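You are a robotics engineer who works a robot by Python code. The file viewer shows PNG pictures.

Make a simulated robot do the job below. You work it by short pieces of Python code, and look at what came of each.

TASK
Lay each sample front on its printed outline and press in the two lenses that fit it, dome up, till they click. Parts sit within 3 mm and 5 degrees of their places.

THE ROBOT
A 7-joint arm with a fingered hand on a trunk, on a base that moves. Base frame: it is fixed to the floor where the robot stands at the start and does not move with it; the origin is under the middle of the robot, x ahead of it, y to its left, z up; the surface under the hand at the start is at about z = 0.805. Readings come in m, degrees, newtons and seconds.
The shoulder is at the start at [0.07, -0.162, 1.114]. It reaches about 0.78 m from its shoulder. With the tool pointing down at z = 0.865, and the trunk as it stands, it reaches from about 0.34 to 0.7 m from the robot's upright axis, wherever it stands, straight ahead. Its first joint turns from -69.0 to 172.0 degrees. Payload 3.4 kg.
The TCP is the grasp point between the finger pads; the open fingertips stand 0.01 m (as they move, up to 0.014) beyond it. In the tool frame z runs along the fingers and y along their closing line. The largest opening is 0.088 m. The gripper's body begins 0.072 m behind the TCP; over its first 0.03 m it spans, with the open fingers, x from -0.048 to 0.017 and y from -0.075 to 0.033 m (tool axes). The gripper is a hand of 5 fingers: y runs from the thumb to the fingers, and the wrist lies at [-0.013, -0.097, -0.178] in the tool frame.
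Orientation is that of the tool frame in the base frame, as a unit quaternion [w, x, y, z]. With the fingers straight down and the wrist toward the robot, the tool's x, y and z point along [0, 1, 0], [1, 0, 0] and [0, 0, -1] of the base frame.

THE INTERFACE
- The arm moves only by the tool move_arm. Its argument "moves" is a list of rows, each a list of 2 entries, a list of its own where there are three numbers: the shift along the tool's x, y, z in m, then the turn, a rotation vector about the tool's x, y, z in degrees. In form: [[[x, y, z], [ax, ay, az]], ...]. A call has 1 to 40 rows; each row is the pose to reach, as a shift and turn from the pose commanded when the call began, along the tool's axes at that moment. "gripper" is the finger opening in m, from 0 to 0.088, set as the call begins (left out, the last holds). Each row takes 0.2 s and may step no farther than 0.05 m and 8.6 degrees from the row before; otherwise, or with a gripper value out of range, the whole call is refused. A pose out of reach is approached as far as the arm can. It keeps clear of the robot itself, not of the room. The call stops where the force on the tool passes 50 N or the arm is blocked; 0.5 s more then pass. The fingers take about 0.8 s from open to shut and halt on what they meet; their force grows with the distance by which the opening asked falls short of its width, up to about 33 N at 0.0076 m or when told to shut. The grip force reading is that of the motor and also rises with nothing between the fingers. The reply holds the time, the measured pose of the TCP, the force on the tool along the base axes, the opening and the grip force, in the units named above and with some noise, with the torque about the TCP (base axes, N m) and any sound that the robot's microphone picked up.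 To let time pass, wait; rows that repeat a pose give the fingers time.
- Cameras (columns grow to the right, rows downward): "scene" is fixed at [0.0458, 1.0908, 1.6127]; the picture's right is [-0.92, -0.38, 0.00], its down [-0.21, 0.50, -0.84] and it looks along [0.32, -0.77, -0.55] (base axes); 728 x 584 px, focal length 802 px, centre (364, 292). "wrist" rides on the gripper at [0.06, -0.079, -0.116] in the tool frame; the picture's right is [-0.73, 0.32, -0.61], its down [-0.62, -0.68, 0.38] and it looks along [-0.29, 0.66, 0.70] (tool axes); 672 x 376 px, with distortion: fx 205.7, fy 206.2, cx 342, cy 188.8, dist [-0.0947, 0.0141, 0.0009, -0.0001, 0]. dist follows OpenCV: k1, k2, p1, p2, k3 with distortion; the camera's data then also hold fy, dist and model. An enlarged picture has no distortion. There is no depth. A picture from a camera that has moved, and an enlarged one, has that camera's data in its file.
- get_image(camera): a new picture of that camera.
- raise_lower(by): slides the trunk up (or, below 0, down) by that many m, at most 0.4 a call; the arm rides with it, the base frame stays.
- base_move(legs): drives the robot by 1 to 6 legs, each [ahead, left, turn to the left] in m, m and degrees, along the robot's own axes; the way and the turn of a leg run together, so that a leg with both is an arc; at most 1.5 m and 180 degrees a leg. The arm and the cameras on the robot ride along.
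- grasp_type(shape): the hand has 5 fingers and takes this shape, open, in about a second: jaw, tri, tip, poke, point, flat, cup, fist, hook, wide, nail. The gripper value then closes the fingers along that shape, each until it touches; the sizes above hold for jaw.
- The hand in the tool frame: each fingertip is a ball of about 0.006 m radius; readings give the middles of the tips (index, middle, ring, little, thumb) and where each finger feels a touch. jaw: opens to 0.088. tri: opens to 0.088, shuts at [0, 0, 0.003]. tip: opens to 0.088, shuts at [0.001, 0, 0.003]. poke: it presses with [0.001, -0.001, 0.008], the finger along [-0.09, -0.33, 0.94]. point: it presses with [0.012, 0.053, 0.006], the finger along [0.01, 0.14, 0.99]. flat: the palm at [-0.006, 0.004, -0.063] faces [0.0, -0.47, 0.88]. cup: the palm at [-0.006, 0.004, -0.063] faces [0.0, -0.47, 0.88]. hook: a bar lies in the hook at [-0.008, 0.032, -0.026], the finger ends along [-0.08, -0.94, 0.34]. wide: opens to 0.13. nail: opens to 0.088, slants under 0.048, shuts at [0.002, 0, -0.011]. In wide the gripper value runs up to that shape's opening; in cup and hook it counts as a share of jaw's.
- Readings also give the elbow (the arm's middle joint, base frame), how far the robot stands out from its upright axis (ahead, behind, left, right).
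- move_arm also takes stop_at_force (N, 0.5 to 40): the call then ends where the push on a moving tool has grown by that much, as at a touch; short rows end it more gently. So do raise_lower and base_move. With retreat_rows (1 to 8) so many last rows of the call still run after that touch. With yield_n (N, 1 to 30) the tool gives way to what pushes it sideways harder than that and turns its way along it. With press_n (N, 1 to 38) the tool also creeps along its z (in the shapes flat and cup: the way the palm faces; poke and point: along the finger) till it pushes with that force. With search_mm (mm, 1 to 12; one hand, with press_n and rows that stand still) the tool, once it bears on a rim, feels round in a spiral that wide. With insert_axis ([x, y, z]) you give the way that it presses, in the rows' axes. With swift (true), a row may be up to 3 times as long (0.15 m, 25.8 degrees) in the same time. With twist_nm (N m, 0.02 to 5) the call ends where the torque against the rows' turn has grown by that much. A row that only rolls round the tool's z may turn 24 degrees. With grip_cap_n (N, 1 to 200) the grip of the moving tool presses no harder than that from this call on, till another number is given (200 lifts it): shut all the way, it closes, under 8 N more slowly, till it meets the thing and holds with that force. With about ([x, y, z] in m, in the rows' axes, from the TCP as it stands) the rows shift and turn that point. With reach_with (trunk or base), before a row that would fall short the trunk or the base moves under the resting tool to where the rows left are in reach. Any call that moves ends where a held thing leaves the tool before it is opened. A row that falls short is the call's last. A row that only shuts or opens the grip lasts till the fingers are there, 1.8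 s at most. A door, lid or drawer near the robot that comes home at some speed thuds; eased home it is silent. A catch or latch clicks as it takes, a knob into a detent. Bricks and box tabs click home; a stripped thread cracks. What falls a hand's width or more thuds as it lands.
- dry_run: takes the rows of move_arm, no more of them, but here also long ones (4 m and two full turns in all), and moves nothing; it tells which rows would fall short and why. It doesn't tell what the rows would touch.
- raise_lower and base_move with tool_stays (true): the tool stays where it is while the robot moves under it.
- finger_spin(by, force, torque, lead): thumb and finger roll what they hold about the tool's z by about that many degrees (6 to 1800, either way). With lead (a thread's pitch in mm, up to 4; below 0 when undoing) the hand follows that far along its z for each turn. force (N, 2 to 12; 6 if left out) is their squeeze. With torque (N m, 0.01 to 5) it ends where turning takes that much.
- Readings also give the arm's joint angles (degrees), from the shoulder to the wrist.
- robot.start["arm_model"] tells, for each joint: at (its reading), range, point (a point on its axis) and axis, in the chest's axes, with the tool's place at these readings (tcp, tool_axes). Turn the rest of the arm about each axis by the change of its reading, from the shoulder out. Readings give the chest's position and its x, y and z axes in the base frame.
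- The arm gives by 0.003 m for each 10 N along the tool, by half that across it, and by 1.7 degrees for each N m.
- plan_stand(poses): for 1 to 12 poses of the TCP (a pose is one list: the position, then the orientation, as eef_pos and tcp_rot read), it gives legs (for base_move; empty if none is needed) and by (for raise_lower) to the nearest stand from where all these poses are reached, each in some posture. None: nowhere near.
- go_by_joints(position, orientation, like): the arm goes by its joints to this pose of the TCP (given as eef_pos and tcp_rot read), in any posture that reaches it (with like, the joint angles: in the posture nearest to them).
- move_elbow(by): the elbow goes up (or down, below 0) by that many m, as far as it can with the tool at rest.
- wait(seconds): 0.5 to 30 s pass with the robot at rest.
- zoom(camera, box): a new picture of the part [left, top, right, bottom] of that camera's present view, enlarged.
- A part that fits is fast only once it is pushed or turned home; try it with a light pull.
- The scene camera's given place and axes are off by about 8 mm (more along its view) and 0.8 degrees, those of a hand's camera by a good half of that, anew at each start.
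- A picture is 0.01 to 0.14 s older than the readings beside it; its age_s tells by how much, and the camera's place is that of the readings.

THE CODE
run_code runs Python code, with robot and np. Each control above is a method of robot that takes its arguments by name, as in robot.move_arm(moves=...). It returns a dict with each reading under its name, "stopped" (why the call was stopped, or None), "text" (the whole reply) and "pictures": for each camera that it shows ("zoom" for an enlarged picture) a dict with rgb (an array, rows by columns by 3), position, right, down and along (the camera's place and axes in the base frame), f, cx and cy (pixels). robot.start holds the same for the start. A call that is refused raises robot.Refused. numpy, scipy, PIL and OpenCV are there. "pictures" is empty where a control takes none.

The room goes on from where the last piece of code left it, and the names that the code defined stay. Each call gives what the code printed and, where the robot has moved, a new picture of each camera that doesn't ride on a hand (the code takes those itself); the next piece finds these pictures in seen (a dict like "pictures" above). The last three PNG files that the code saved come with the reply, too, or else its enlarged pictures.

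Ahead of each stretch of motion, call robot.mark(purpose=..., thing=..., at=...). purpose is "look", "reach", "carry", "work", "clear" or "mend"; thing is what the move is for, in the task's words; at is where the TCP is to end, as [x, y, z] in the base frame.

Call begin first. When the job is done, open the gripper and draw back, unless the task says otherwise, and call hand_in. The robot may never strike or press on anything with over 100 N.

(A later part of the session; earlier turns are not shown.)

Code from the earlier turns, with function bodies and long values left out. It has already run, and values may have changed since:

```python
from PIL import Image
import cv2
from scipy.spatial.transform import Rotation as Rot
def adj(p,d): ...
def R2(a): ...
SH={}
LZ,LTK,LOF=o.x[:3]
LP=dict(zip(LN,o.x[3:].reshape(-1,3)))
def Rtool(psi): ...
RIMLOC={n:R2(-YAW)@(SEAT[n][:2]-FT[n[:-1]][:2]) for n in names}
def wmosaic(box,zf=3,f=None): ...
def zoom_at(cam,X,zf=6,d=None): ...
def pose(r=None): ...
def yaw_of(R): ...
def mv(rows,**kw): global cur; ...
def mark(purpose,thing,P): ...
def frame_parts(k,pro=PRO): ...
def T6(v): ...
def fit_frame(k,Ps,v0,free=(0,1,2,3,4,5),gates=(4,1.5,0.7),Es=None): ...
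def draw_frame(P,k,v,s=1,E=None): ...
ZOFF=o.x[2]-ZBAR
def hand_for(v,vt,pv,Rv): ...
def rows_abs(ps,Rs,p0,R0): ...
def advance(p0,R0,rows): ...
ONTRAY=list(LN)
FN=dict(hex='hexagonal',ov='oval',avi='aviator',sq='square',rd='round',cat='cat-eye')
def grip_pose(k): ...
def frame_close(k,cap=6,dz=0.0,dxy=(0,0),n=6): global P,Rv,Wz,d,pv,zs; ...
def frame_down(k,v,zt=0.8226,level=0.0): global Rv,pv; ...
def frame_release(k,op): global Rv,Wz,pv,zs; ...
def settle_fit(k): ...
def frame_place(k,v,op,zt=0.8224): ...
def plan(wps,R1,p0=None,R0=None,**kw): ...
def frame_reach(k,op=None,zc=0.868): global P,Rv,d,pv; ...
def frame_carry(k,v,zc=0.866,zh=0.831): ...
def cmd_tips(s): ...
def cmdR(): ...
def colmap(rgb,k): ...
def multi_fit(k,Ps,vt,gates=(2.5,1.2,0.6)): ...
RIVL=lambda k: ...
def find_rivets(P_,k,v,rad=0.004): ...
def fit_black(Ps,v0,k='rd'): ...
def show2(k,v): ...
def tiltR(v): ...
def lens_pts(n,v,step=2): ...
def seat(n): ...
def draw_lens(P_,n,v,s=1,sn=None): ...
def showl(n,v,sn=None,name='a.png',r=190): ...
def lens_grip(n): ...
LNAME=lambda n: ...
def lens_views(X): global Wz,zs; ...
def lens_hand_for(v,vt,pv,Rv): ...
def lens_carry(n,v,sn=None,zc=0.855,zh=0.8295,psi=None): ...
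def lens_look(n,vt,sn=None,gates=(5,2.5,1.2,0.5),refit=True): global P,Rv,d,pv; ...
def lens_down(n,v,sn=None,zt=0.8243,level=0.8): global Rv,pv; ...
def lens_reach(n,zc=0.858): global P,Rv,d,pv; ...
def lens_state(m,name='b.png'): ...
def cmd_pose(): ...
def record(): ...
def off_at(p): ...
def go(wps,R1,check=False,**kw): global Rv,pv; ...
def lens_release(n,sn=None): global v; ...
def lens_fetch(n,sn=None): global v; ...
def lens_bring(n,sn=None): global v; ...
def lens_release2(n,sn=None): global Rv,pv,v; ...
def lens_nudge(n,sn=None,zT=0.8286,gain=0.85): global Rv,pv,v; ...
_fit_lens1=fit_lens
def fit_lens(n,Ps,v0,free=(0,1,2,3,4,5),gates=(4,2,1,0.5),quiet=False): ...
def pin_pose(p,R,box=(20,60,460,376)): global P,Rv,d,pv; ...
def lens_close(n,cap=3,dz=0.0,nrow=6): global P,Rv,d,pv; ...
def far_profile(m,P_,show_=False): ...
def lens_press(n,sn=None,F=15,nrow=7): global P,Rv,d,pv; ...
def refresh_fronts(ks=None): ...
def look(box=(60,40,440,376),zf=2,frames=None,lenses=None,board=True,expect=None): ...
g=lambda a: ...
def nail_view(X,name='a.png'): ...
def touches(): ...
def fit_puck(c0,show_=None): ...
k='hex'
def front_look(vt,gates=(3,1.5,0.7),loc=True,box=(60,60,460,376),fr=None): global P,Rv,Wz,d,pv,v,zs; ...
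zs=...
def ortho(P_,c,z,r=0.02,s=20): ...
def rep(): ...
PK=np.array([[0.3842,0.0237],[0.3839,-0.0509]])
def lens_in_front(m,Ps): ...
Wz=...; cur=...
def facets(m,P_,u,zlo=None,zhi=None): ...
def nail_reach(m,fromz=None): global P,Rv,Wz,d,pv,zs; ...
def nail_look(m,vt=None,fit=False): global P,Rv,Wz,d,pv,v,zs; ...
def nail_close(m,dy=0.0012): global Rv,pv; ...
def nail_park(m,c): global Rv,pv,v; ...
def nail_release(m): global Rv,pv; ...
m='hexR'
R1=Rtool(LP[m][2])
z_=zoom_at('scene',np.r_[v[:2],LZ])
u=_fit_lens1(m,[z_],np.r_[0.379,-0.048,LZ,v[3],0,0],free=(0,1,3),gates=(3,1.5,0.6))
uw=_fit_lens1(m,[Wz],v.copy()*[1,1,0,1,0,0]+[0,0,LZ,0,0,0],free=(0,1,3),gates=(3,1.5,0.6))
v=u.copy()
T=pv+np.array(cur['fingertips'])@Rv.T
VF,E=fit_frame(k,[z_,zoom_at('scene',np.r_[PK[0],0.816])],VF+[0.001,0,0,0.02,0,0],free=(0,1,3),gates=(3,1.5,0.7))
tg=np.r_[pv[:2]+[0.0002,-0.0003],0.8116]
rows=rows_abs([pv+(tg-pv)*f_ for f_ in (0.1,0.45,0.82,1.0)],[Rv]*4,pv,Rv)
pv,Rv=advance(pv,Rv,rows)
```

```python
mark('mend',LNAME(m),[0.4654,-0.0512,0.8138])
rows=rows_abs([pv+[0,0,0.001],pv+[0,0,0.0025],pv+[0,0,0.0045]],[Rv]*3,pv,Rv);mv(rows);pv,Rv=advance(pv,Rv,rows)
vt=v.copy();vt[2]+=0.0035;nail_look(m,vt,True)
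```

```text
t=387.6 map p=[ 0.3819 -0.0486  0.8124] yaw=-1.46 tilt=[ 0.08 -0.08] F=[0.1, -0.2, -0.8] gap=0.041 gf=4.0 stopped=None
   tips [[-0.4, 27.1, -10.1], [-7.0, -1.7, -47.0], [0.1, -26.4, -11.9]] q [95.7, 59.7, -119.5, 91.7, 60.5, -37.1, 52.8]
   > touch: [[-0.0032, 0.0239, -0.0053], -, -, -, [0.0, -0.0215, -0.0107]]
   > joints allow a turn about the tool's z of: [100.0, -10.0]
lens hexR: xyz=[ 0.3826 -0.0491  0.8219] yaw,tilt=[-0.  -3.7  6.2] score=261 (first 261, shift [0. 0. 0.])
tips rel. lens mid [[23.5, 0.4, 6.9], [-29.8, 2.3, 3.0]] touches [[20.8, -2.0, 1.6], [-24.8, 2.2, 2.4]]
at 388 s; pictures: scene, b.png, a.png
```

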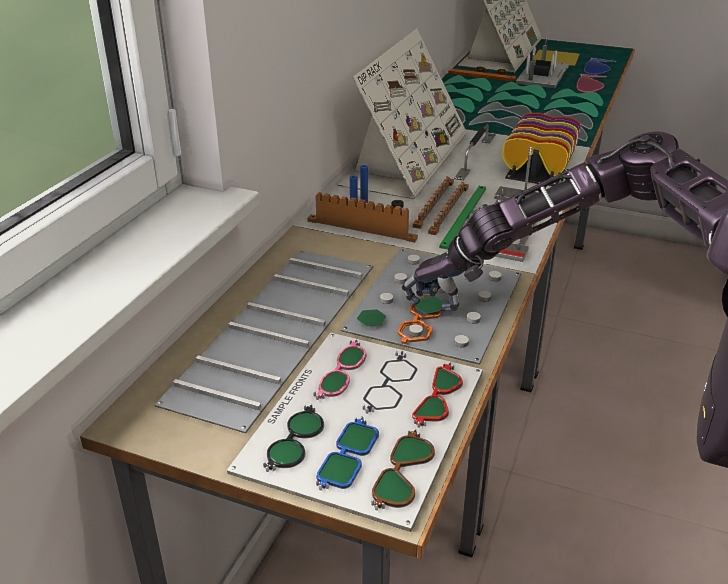

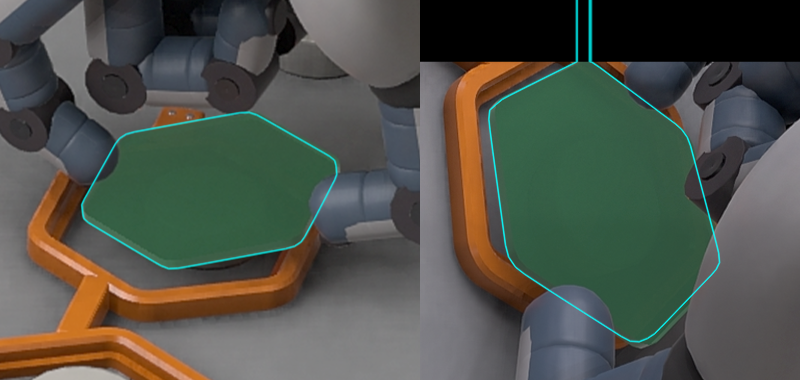

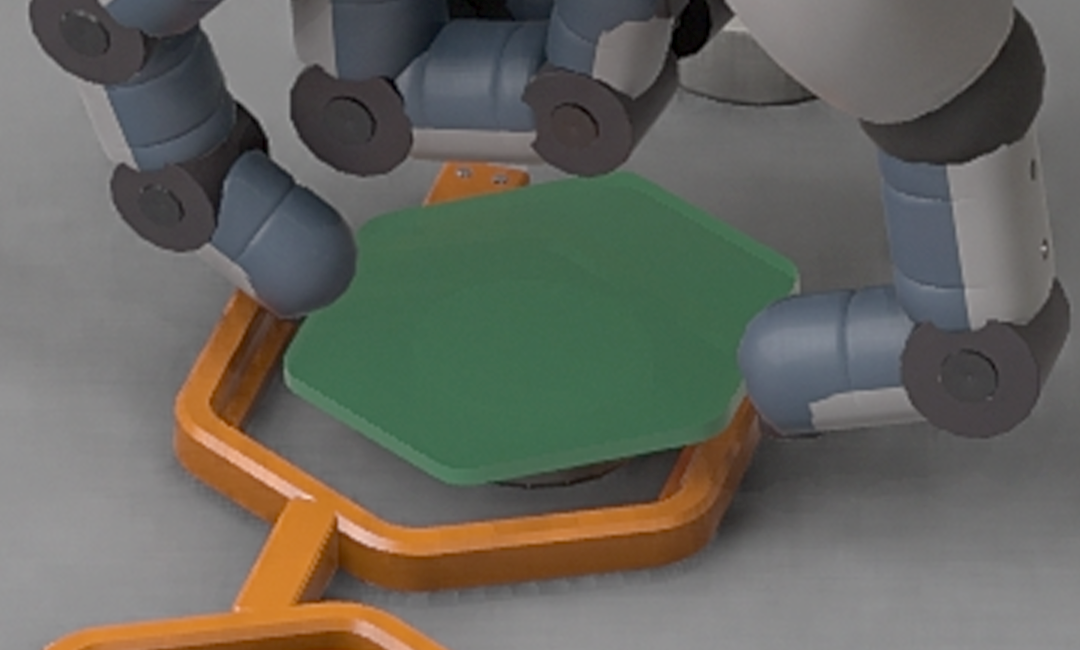

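```python
pv=pose()[0]+[-0.0013,0.0012,0.0027];off_=np.array([0.001,-0.001,0.008]);c=np.array([0.4654,-0.0512,0.8218])
tg=c-off_
go([[pv[0],pv[1],0.8215],[tg[0],tg[1],0.8215],tg],Rv,check=True,v0=0.004,acc=0.007,v1=0.003,rad=0.008)
vt=v.copy();vt[:3]=c;nail_look(m,vt,True)
u=fit_lens(m,[zs],v,free=(0,1,3,4,5),gates=(3,1.5,0.6))
```

```text
t=389.5 map p=[ 0.465  -0.0515  0.8102] yaw=-1.46 tilt=[ 0.16 -0.  ] F=[0.0, 0.7, 0.8] gap=0.041 gf=4.1 stopped=None
   tips [[-0.4, 27.1, -10.1], [-7.0, -1.7, -47.0], [0.1, -26.4, -11.9]] q [89.7, 44.2, -115.9, 62.1, 84.3, -32.5, 29.0]
   > touch: [[-0.0028, 0.0241, -0.0056], -, -, -, [-0.0006, -0.0215, -0.0113]]
   > joints allow a turn about the tool's z of: [80.0, 0.0]
lens hexR: xyz=[ 0.4658 -0.0512  0.8219] yaw,tilt=[-0.7 -2.6  7.4] score=253 (first 251, shift [-0.5  1.3  1.6])
tips rel. lens mid [[25.3, 0.0, 5.3], [-28.0, 1.3, 0.3]] touches [[22.8, -2.1, 0.3], [-23.1, 0.6, 0.3]]
lens hexR: xyz=[ 0.4651 -0.05    0.8219] yaw,tilt=[-0.9 -4.7  7.6] score=150 (first 150, shift [0. 0. 0.])
at 390 s; pictures: scene, b.png, a.png
```

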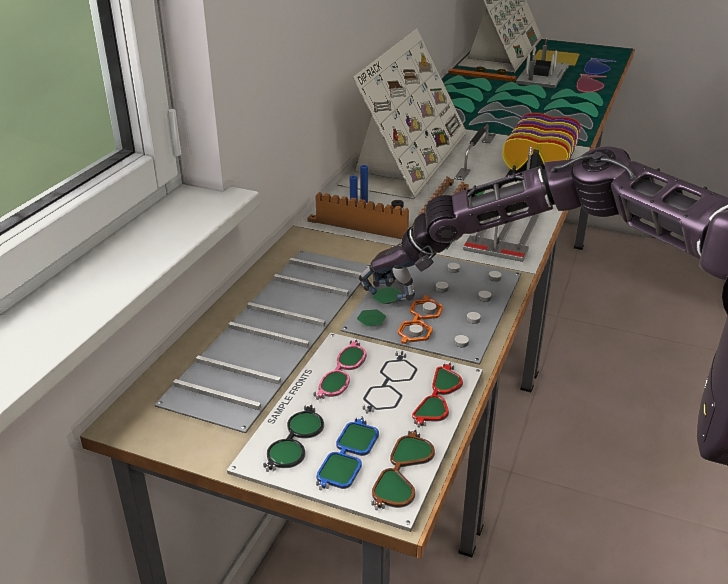

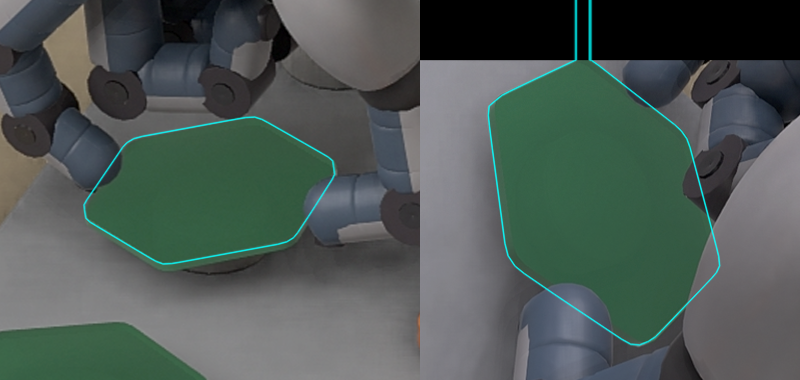

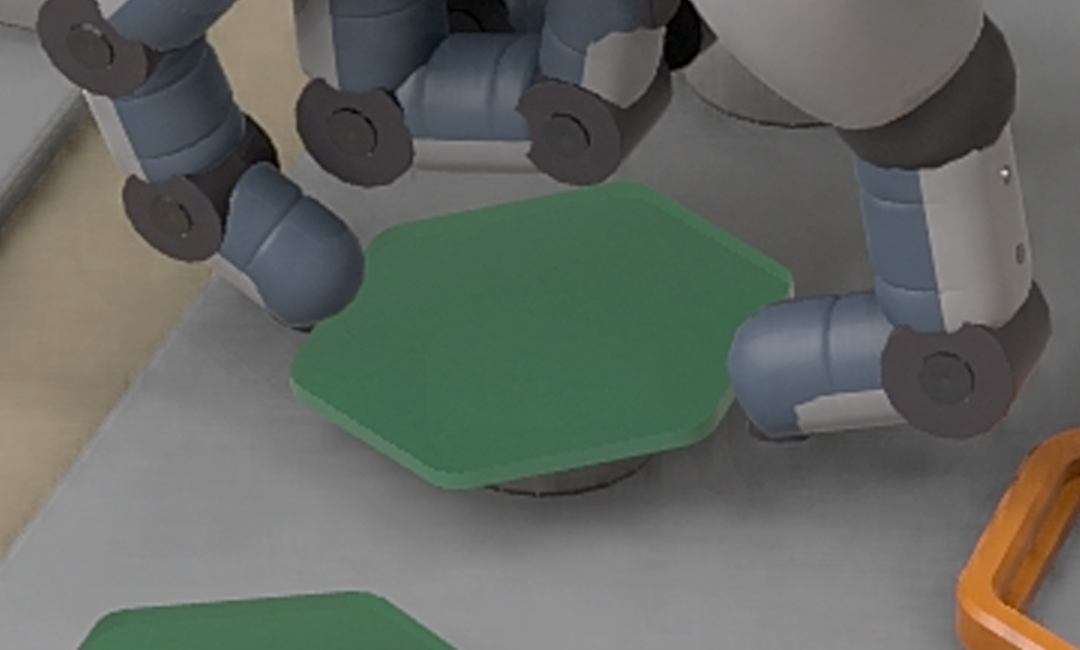

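```python
import inspect
names=['nail_release','nail_park','nail_close','nail_reach','nail_look','go','mv','advance','rows_abs','mark','look','front_look','pose','hand_for','ends_off','frame_down','frame_place','frame_release']
names=['_plan','plan','cmd_pose','off_at','pin_pose','_look0','rep','show','touches','T6','fit_frame','lens_reach','record','lens_close','lens_bring','lens_nudge','lens_fetch','lens_release','lens_press','far_profile','lens_state','lens_in_front','seat','settle_fit','refresh_fronts','nail_view','lens_views','zoom_at','frame_look','Rtool','tiltR','showl']
names=['_plan','cmd_pose','off_at','pin_pose','_look0','rep','show','touches','T6']
print(cur['text'])
print(pv,Rv,v,VF,RIMLOC.get('hexR'),RIMLOC.get('hexL'),SH['hexR'].min(0),SH['hexR'].max(0))
```

```text
clock: 389.5
eef_pos: [0.4667, -0.0489, 0.8085]
tcp_rot: [-0.001, 0.716, 0.698, 0.001]
ft_force: [0.0, 0.7, 0.8]
torque: [0.01, -0.03, 0.02]
finger_gap: 0.041
gripper_force: 4.1
shape: nail
fingertips: [[-0.0004, 0.0271, -0.0101], [-0.007, -0.0017, -0.047], [-0.0208, -0.0051, -0.0526], [-0.0299, -0.0064, -0.057], [0.0001, -0.0264, -0.0119]]
touch: [[-0.0028, 0.0241, -0.0056], -, -, -, [-0.0006, -0.0215, -0.0113]]
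joint angles: [89.7, 44.2, -115.9, 62.1, 84.3, -32.5, 29.0]
elbow: [0.1275, -0.0906, 1.085]
joints allow a turn about the tool's z of: [80.0, 0.0]
trunk travel left (down, up): [-0.58, 0.36]
robot x, y, heading: [-0.1798, 0.2667, -0.4]
stands out: [0.707, 0.261, 0.261, 0.432]
chest position: [-0.1778, 0.2653, 1.0979]
chest axes: [[1.0, -0.0061, -0.0011], [0.0061, 1.0, 0.002], [0.0011, -0.0021, 1.0]]
[ 0.4644 -0.0502  0.8138] [[ 0.02637297  0.99965217 -0.        ]
 [ 0.99965217 -0.02637297 -0.        ]
 [-0.         -0.         -1.        ]] [ 0.46575049 -0.05117227  0.82186527 -0.01255698 -0.0454279   0.12837381] [ 0.3957801  -0.01146689  0.80990704  0.04371854  0.          0.        ] [-0.00933131 -0.03533487] [-0.00933722  0.03527753] [-0.02306789 -0.02585859] [0.02306931 0.02589495]
at 390 s; pictures: none, as the robot has not moved
```

```python
S=robot.get_image(camera='scene')['pictures']['scene'];W_=robot.get_image(camera='wrist')['pictures']['wrist']
Image.fromarray(S['rgb']).save('a.png');Image.fromarray(g(cv2.resize(W_['rgb'],None,fx=1.6,fy=1.6))).save('b.png')
z_=zoom_at('scene',np.array([0.42,-0.012,0.815]),zf=4);Image.fromarray(g(cv2.resize(z_['rgb'],None,fx=1.5,fy=1.5,interpolation=cv2.INTER_CUBIC))).save('c.png')
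```

```text
at 390 s; pictures: a.png, b.png, c.png
```

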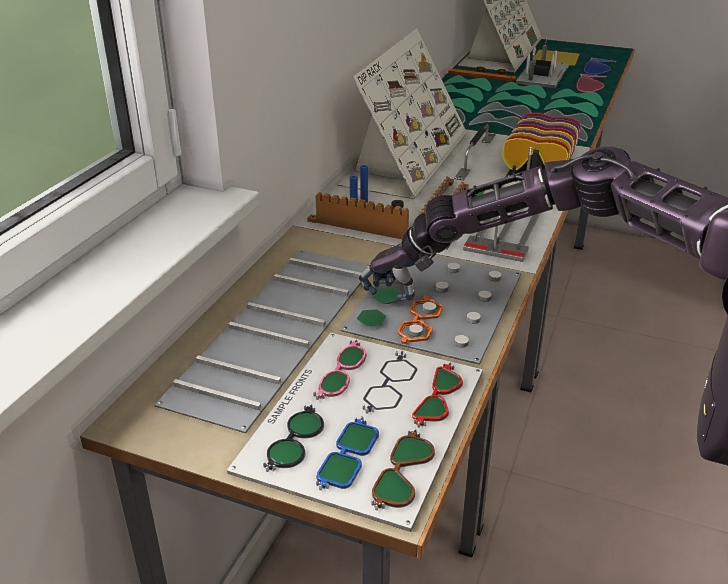

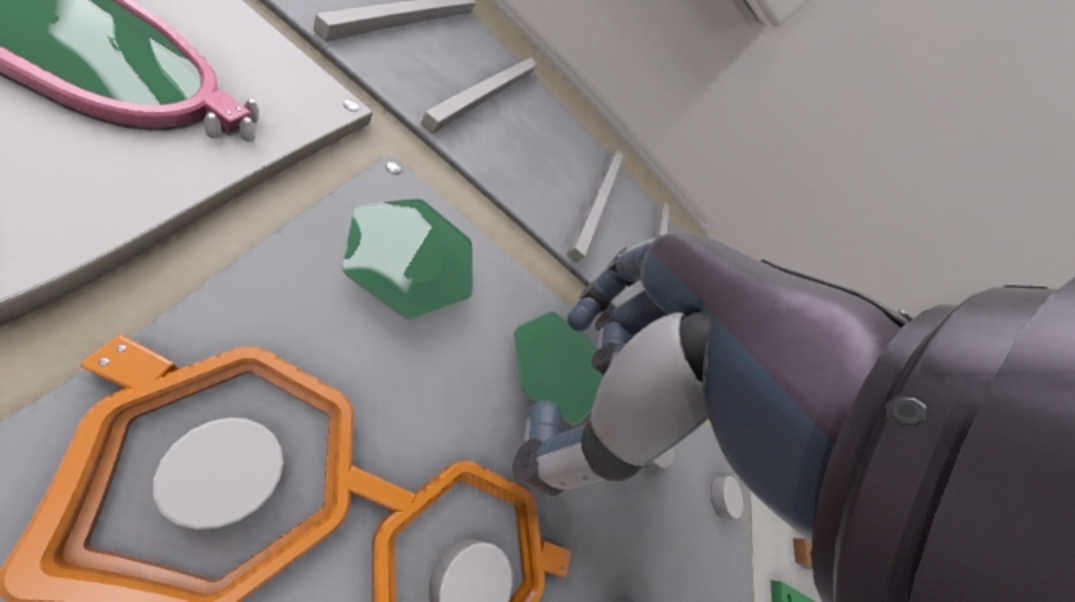

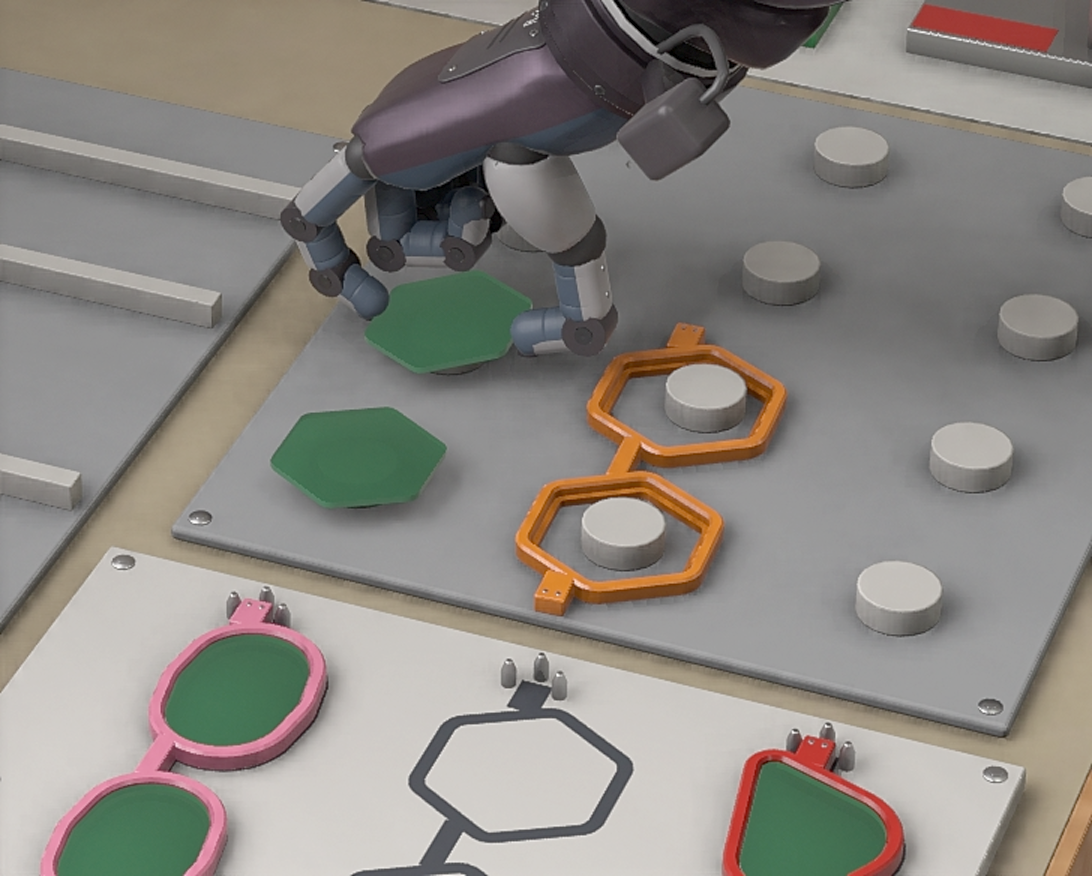

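```python
mark('mend',LNAME('hexR'),pv+[0,0,-0.0013])
print(nail_release('hexR'),LP['hexR'],np.degrees(LP['hexR'][2]))
nail_view(np.r_[LP['hexR'][:2],0.82])
```

```text
t=390.1 map p=[ 0.4654 -0.0516  0.8099] yaw=-1.46 tilt=[ 0.08 -0.08] F=[-0.8, 1.2, 2.1] gap=0.041 gf=3.7 stopped=None
   tips [[-0.4, 27.1, -10.1], [-7.0, -1.7, -47.0], [0.1, -26.4, -11.9]] q [89.6, 44.1, -115.8, 61.9, 84.3, -32.4, 28.9]
   > touch: [[-0.0023, 0.024, -0.005], -, -, -, [0.0001, -0.0203, -0.0112]]
   > joints allow a turn about the tool's z of: [80.0, 0.0]
t=391.5 map p=[ 0.4652 -0.0511  0.8101] yaw=-1.46 tilt=[ 0.08 -0.08] F=[0.6, 0.5, 1.1] gap=0.0499 gf=0.0 stopped=None
   tips [[1.0, 31.4, -9.2], [-7.0, -3.3, -39.8], [0.4, -31.3, -11.2]] q [89.6, 44.2, -115.9, 62.0, 84.2, -32.4, 29.0]
   > mean force: [0.0, -0.07, 0.52]
   > joints allow a turn about the tool's z of: [80.0, 0.0]
lens hexR: xyz=[ 0.4655 -0.0515  0.819 ] yaw,tilt=[-1.1  0.   0. ] n=[188] med=0.08mm
True [ 0.46554171 -0.051543   -0.01842949] -1.0559318841537995
at 391 s; pictures: scene, a.png
```

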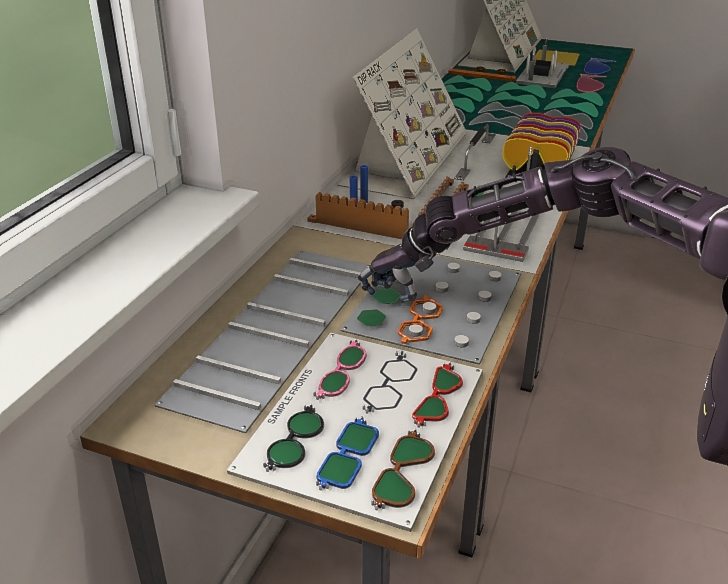

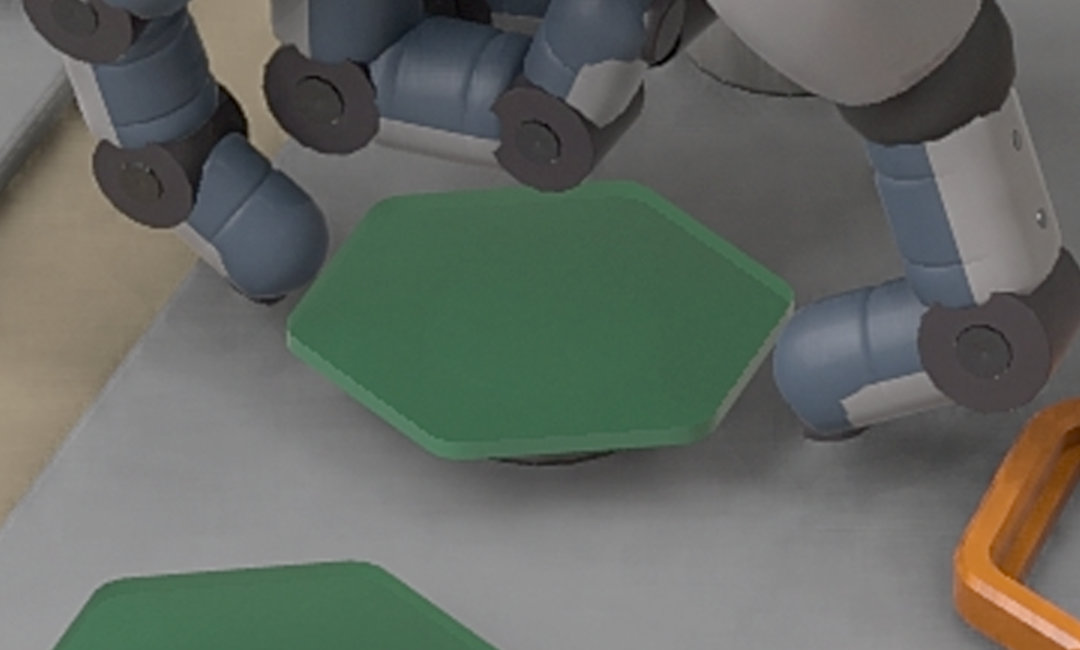

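```python
for n in ('hexL','hexR'):
    if n not in ONTRAY: ONTRAY.append(n)
P,d,pv,Rv=look(box=(20,20,460,376),expect=(pv,Rv),frames=['cat','ov'],lenses=['hexL','hexR'])
zs=zoom_at('scene',VF[:3]+[-0.009,0,0.002]);Wz=adj(wmosaic([0,190,380,376],2.5),d)
VF,E=fit_frame('hex',[zs,Wz],VF,free=(0,1,3),gates=(3,1.5,0.7))
for s in 'LR': print(s,(VF[:3]+T6(VF)@np.r_[RIMLOC['hex'+s],0]).round(4))
print(PK)
Image.fromarray(draw_frame(zs,'hex',VF,1.5)).save('a.png')
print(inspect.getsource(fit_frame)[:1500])
```

```text
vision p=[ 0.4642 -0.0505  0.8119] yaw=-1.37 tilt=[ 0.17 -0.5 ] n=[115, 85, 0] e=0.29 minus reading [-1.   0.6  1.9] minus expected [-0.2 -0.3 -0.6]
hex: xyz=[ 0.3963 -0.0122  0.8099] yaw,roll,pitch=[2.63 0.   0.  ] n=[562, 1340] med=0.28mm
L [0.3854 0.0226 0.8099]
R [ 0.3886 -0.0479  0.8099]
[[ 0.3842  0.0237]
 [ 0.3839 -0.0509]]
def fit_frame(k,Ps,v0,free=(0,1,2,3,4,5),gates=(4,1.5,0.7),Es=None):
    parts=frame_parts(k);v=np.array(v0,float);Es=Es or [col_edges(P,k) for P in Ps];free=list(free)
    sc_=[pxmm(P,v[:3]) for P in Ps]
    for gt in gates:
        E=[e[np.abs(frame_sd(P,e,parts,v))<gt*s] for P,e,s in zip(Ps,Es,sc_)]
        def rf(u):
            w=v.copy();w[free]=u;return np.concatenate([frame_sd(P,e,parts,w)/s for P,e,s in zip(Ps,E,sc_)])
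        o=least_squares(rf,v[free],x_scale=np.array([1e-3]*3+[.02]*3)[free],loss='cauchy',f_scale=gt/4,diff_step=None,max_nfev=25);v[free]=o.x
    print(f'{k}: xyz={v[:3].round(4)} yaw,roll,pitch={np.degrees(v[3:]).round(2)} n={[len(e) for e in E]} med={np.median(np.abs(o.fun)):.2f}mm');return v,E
at 391 s; pictures: a.png
```

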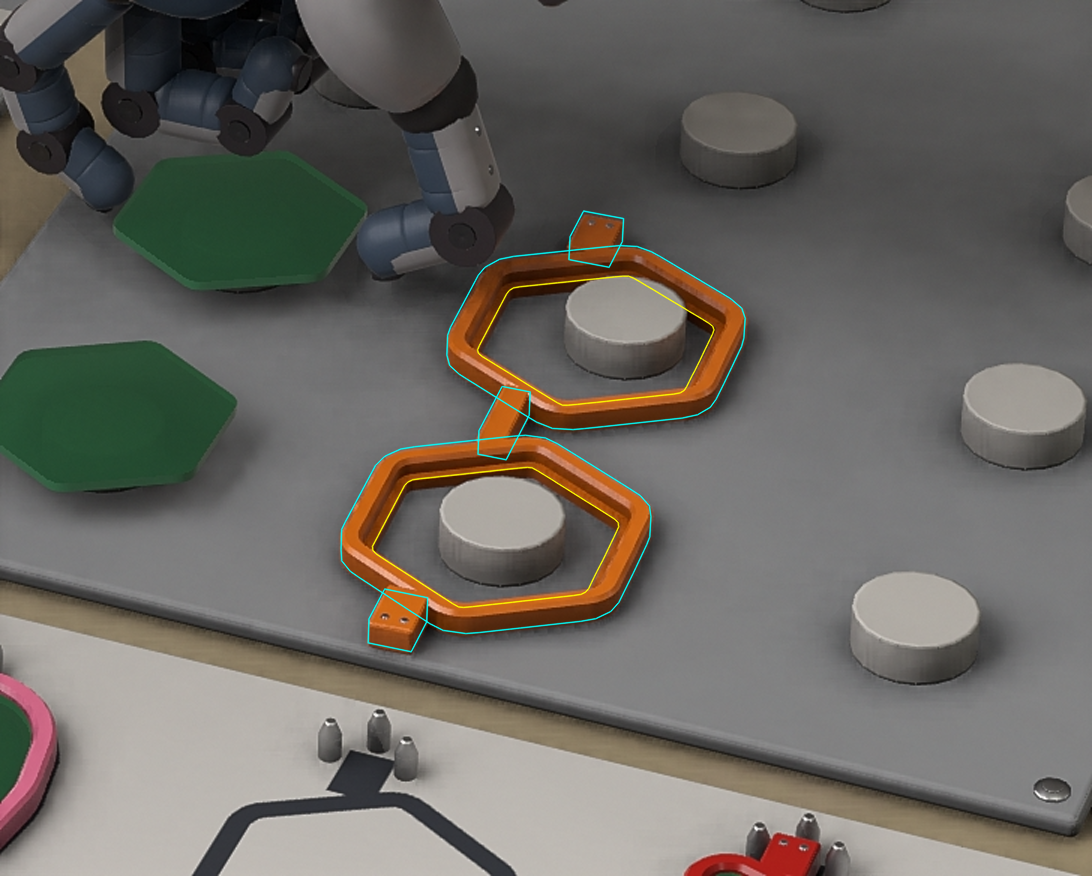

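```python
k='hex';v=VF.copy();ZT=0.8089
cR=(VF[:3]+T6(VF)@np.r_[RIMLOC['hexR'],0])
R1=Rtool(VF[3]);tg=np.r_[cR[:2]+R2(VF[3])@[0.0003,-0.0003],ZT+0.0075]
mark('mend',FN['hex']+' sample front',np.r_[tg[:2],ZT+0.0005])
go([[pv[0],pv[1],0.8315],[tg[0],tg[1],0.8315],tg],R1,check=True,v0=0.004,acc=0.007,v1=0.003,rad=0.010,rot=(0.2,0.8),gripper=0.054)
P,d,pv,Rv=look(box=(20,20,460,376),expect=(pv,Rv),frames=['cat','ov'],lenses=['hexL','hexR'])
front_look(VF,loc=False)
pt=frame_parts('hex');print([type(p) for p in pt],len(pt))
```

```text
t=393.4 map p=[ 0.391  -0.0502  0.8137] yaw=2.75 tilt=[0.32 0.17] F=[0.7, -0.7, -0.7] gap=0.0538 gf=0.0 stopped=None
   tips [[0.5, 32.7, -7.2], [-7.0, -3.3, -39.8], [0.0, -33.3, -8.0]] q [93.8, 58.9, -117.3, 87.6, 67.3, -34.5, 41.9]
   > joints allow a turn about the tool's z of: [110.0, 0.0]
vision p=[ 0.3887 -0.0485  0.8167] yaw=2.77 tilt=[0.23 0.15] n=[68, 39, 0] e=0.24 minus reading [-2.3  1.7  3. ] minus expected [-0.2 -0.3  0.3]
hex: xyz=[ 0.396  -0.0119  0.8097] yaw,roll,pitch=[2.62 0.01 0.11] n=[495, 640] med=0.09mm
tips rel. right rim [[33.1, -0.3, 15.2], [-32.9, -1.0, 16.0]]
touches []
[<class 'tuple'>, <class 'tuple'>, <class 'tuple'>, <class 'tuple'>, <class 'tuple'>] 5
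at 393 s; pictures: scene, a.png
```

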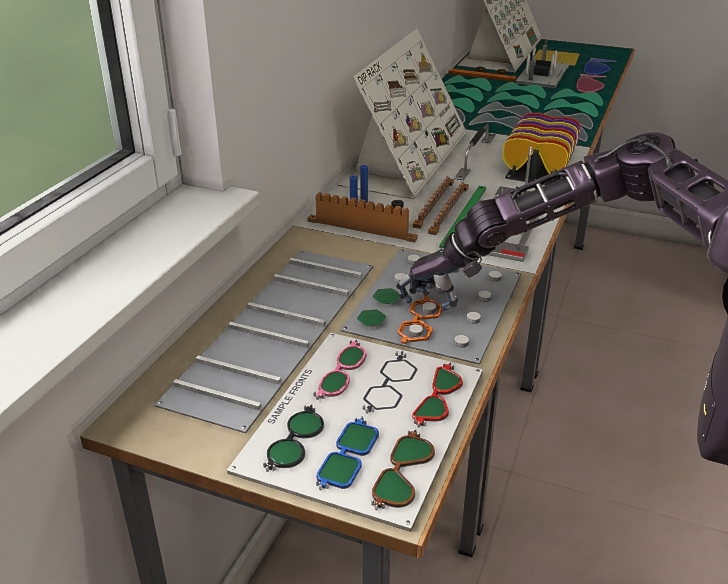

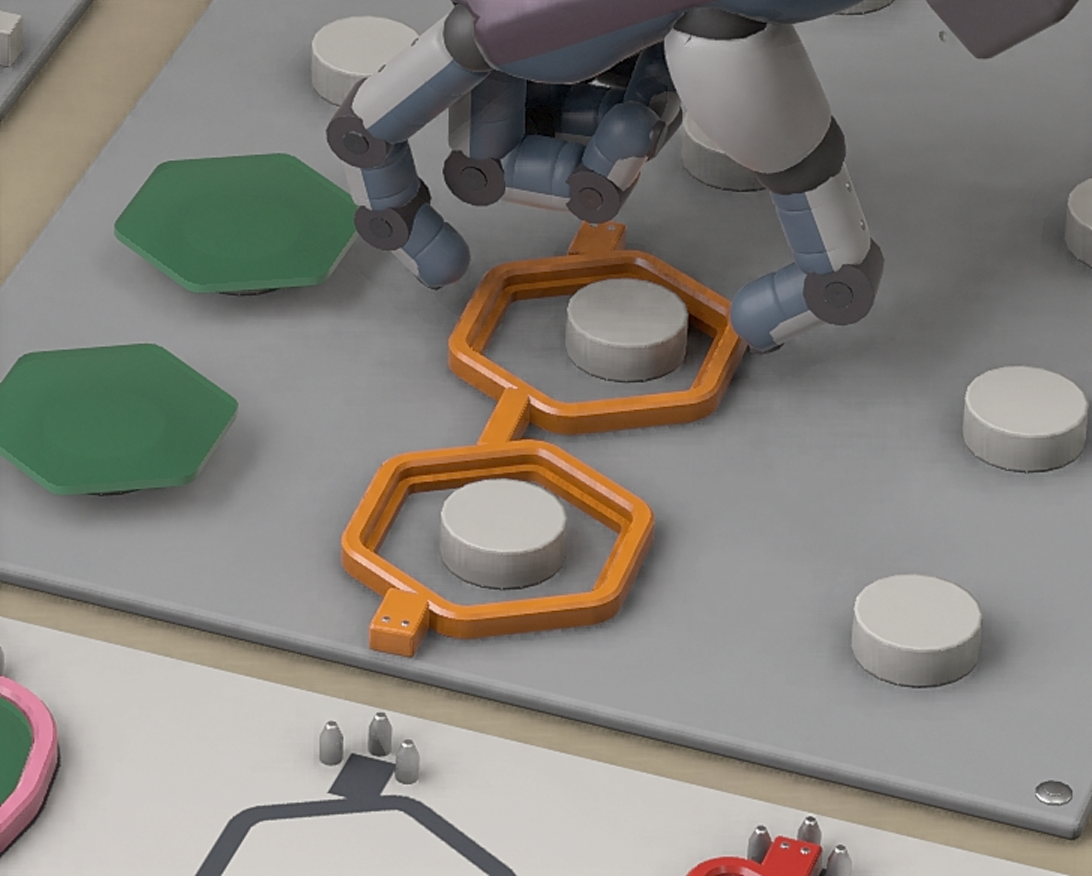

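```python
def on_y(P_,uv,y):
    r=np.array(P_['right'])*(uv[0]-P_['cx'])/P_['f']+np.array(P_['down'])*(uv[1]-P_['cy'])/P_['f']+np.array(P_['along']);o=np.array(P_['position']);return o+r*(y-o[1])/r[1]
for nm,uv,y in [('distal joint',(385,228),-0.0470+0.007),('mid joint',(352,142),-0.047+0.007),('tip',(440,258),-0.0473),('thumb joint',(838,293),-0.051+0.007)]:
    print(nm,on_y(zs,np.array(uv)/1.5,y).round(4))
print('lens -x flat',LP['hexR'][0]-0.0231)
```

```text
distal joint [ 0.4308 -0.04    0.8329]
mid joint [ 0.4382 -0.04    0.8513]
tip [ 0.4216 -0.0473  0.8236]
thumb joint [ 0.3394 -0.044   0.8379]
lens -x flat 0.4424417070587607
at 393 s; pictures: none, as the robot has not moved
```

```python
tg=pv+[0,0.0006,-0.0062]
rows=rows_abs([pv+(tg-pv)*f_ for f_ in (0.55,0.9,1.0)],[Rv]*3,pv,Rv);mv(rows);pv,Rv=advance(pv,Rv,rows)
mv([[[0,0,0],[0,0,0]]]*5,gripper=0.0,grip_cap_n=7,press_n=3)
pv=pose()[0]+[-0.0023,0.0017,0.003]
P,d,pv,Rv=look(box=(20,20,460,376),expect=(pv,Rv),frames=['cat','ov'],lenses=['hexL','hexR'])
front_look(v,loc=False)
```

```text
t=394.3 map p=[ 0.3902 -0.0497  0.807 ] yaw=2.92 tilt=[0.24 0.25] F=[0.0, -0.3, -0.4] gap=0.0538 gf=0.1 stopped=None
   tips [[0.5, 32.7, -7.2], [-7.0, -3.3, -39.8], [0.0, -33.3, -8.0]] q [92.7, 58.6, -117.3, 87.0, 66.6, -33.6, 42.3]
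   > joints allow a turn about the tool's z of: [110.0, 0.0]
t=396.0 map p=[ 0.3904 -0.0494  0.8074] yaw=2.68 tilt=[ 0.25 -0.08] F=[-0.5, -0.3, 4.3] gap=0.0498 gf=7.7 stopped=None
   tips [[0.3, 30.5, -9.3], [-6.7, -2.4, -48.5], [0.3, -29.0, -9.4]] q [92.6, 58.6, -117.2, 87.0, 66.4, -33.5, 42.5]
   > mean force: [-0.04, -0.35, 3.36]
   > touch: [[-0.0007, 0.0274, -0.0034], -, -, -, [-0.0008, -0.0264, -0.0022]]
   > joints allow a turn about the tool's z of: [110.0, -10.0]
vision p=[ 0.389  -0.0484  0.8102] yaw=2.79 tilt=[ 0.36 -0.14] n=[69, 46, 0] e=0.26 minus reading [-1.4  1.   2.8] minus expected [ 0.9 -0.7 -0.2]
hex: xyz=[ 0.3973 -0.0114  0.8097] yaw,roll,pitch=[ 2.63  0.07 -0.05] n=[490, 706] med=0.10mm
tips rel. right rim [[29.9, -0.9, 11.0], [-29.6, -1.1, 11.0]]
touches [[26.8, -1.9, 5.1], [-27.0, -2.1, 3.8]]
at 396 s; pictures: scene, a.png
```

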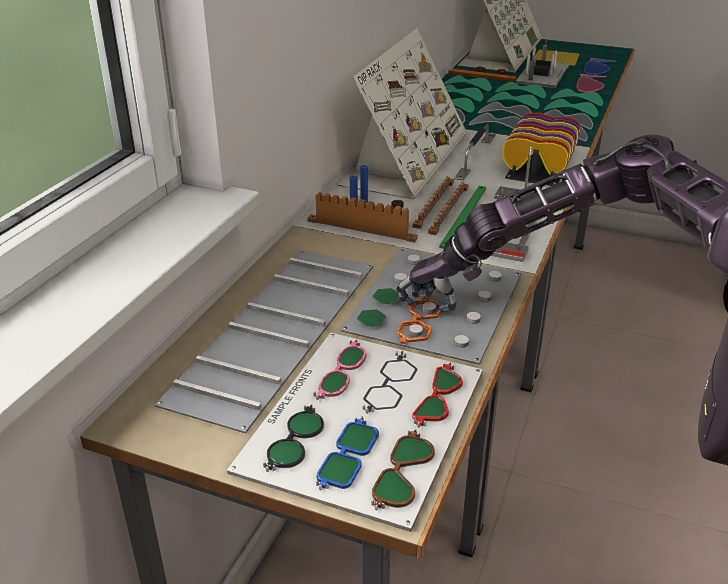

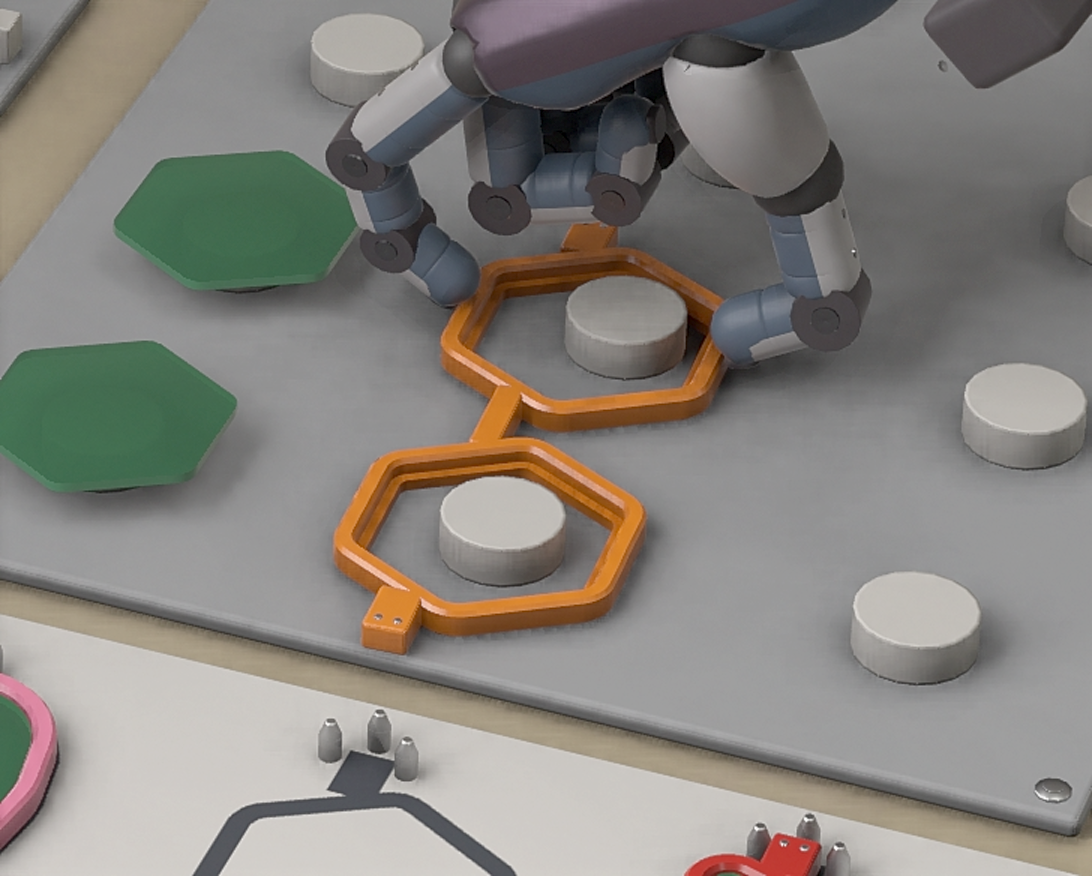

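```python
rows=rows_abs([pv+[0,0,z_] for z_ in (0.003,0.008,0.0125)],[Rv]*3,pv,Rv);mv(rows);pv,Rv=advance(pv,Rv,rows)
P,d,pv,Rv=look(box=(20,20,460,376),expect=(pv,Rv),frames=['cat','ov'],lenses=['hexL','hexR'])
vt=v.copy();vt[2]+=0.008;vt[4]=-np.radians(6.2)
front_look(vt,gates=(5,3,1.5,0.7),loc=False)
def rims(v):
    for s in 'LR': print(s,(v[:3]+T6(v)@np.r_[RIMLOC['hex'+s],-ZOFF]).round(4))
rims(v)
```

```text
t=397.1 map p=[ 0.3896 -0.0496  0.818 ] yaw=2.68 tilt=[0.24 0.25] F=[-0.4, 0.3, -1.4] gap=0.0464 gf=7.0 stopped=None
   tips [[1.8, 30.4, -9.4], [-7.2, -2.0, -50.0], [0.2, -30.2, -10.1]] q [94.0, 59.2, -116.7, 88.0, 67.6, -35.3, 41.5]
   > touch: [[-0.0031, 0.0279, -0.0042], -, -, -, [-0.0029, -0.0273, -0.0026]]
   > joints allow a turn about the tool's z of: [110.0, -10.0]
vision p=[ 0.3884 -0.048   0.8213] yaw=2.83 tilt=[0.42 0.26] n=[121, 67, 45, 0] e=0.23 minus reading [-1.2  1.6  3.4] minus expected [-0.7  0.4 -1.4]
hex: xyz=[ 0.397  -0.0116  0.8163] yaw,roll,pitch=[ 2.99 -5.06  0.6 ] n=[560, 760] med=0.14mm
tips rel. right rim [[29.1, -0.1, 12.5], [-31.5, -1.6, 12.4]]
touches [[26.6, -4.4, 6.9], [-28.5, -4.0, 4.7]]
L [0.3858 0.023  0.8124]
R [ 0.3895 -0.0473  0.8186]
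at 397 s; pictures: scene, a.png
```

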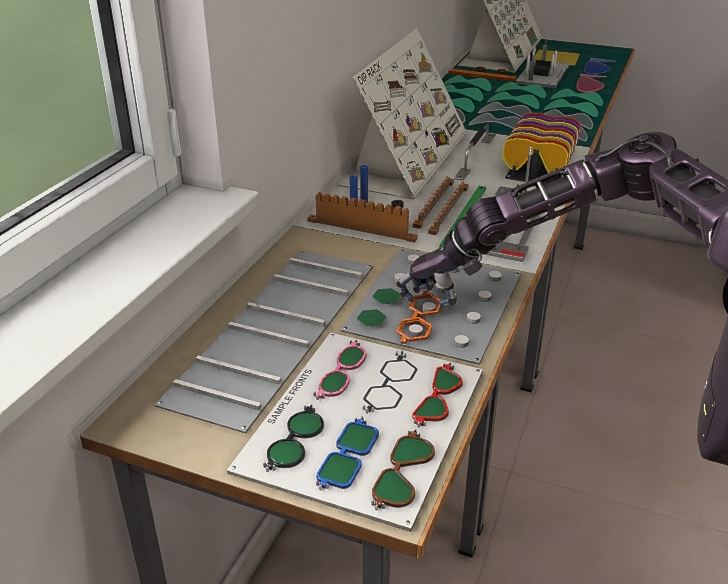

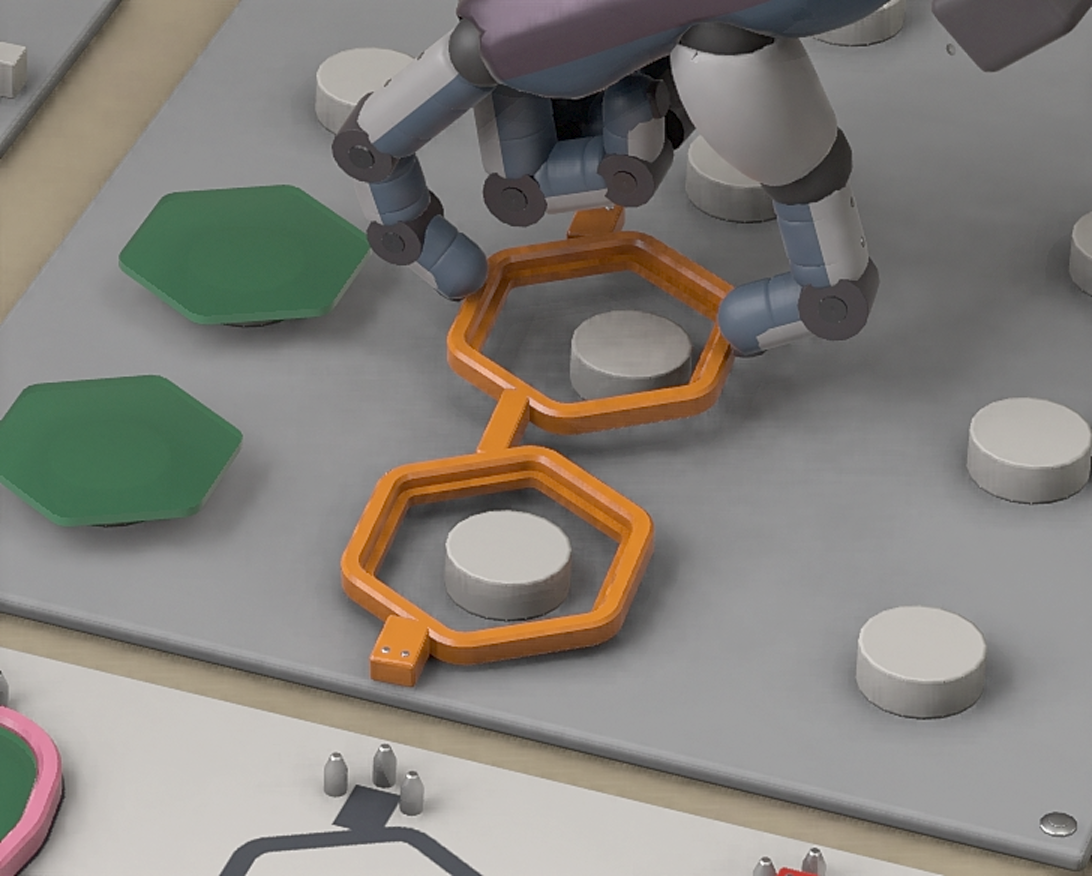

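```python
vt=v.copy();vt[3]=np.radians(-6.5)
cL=vt[:3]+T6(vt)@np.r_[RIMLOC['hexL'],-ZOFF];vt[:2]+=np.array([0.3837,0.0305])-cL[:2]
ph,Rh=hand_for(v,vt,pv,Rv);Rh=Rtool(yaw_of(Rh));print(ph,np.degrees(yaw_of(Rh)))
mark('mend',FN['hex']+' sample front',ph)
from scipy.spatial.transform import Slerp
sl=Slerp([0,1],Rot.from_matrix([Rv,Rh]));fs=[0.1,0.35,0.65,0.9,1.0];dz=[0.0006,0.0009,0.0009,0.0005,-0.0003]
rows=rows_abs([pv+(ph-pv)*f_+[0,0,z_] for f_,z_ in zip(fs,dz)],[sl(f_).as_matrix() for f_ in fs],pv,Rv)
print(robot.dry_run(moves=rows)['text'][:80])
mv(rows,stop_at_force=6);pv,Rv=advance(pv,Rv,rows)
P,d,pv,Rv=look(box=(20,20,460,376),expect=(pv,Rv),frames=['cat','ov'],lenses=['hexL','hexR'])
front_look(vt,gates=(5,3,1.5,0.7),loc=False);rims(v)
```

```text
[ 0.37443992 -0.03988491  0.82120783] -6.621748045491605
every row is in reach
fingertips at the last pose, as now bent (base frame): [[0
t=398.6 map p=[ 0.3769 -0.0419  0.8182] yaw=-6.57 tilt=[-0.41 -0.06] F=[-1.4, -0.1, 0.4] gap=0.0463 gf=6.9 stopped=None
   tips [[-0.1, 30.7, -10.5], [-7.2, -2.0, -50.0], [0.4, -28.7, -10.6]] q [92.9, 60.2, -114.7, 95.3, 54.0, -44.1, 61.7]
   > touch: [[-0.0037, 0.0293, -0.005], -, -, -, [-0.0015, -0.0268, -0.0035]]
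   > joints allow a turn about the tool's z of: [100.0, -20.0]
vision p=[ 0.3752 -0.0405  0.8208] yaw=-6.54 tilt=[-0.4  -0.12] n=[65, 43, 0] e=0.20 minus reading [-1.7  1.4  2.6] minus expected [ 0.7 -0.7 -0.1]
hex: xyz=[ 0.3919 -0.0065  0.8164] yaw,roll,pitch=[-8.2  -5.38  0.71] n=[572, 744] med=0.11mm
tips rel. right rim [[28.3, -1.2, 12.6], [-31.1, -2.4, 12.4]]
touches [[27.0, -4.3, 6.8], [-29.1, -3.6, 5.2]]
L [0.3877 0.0295 0.8121]
R [ 0.3776 -0.04    0.8188]
at 399 s; pictures: scene, a.png
```

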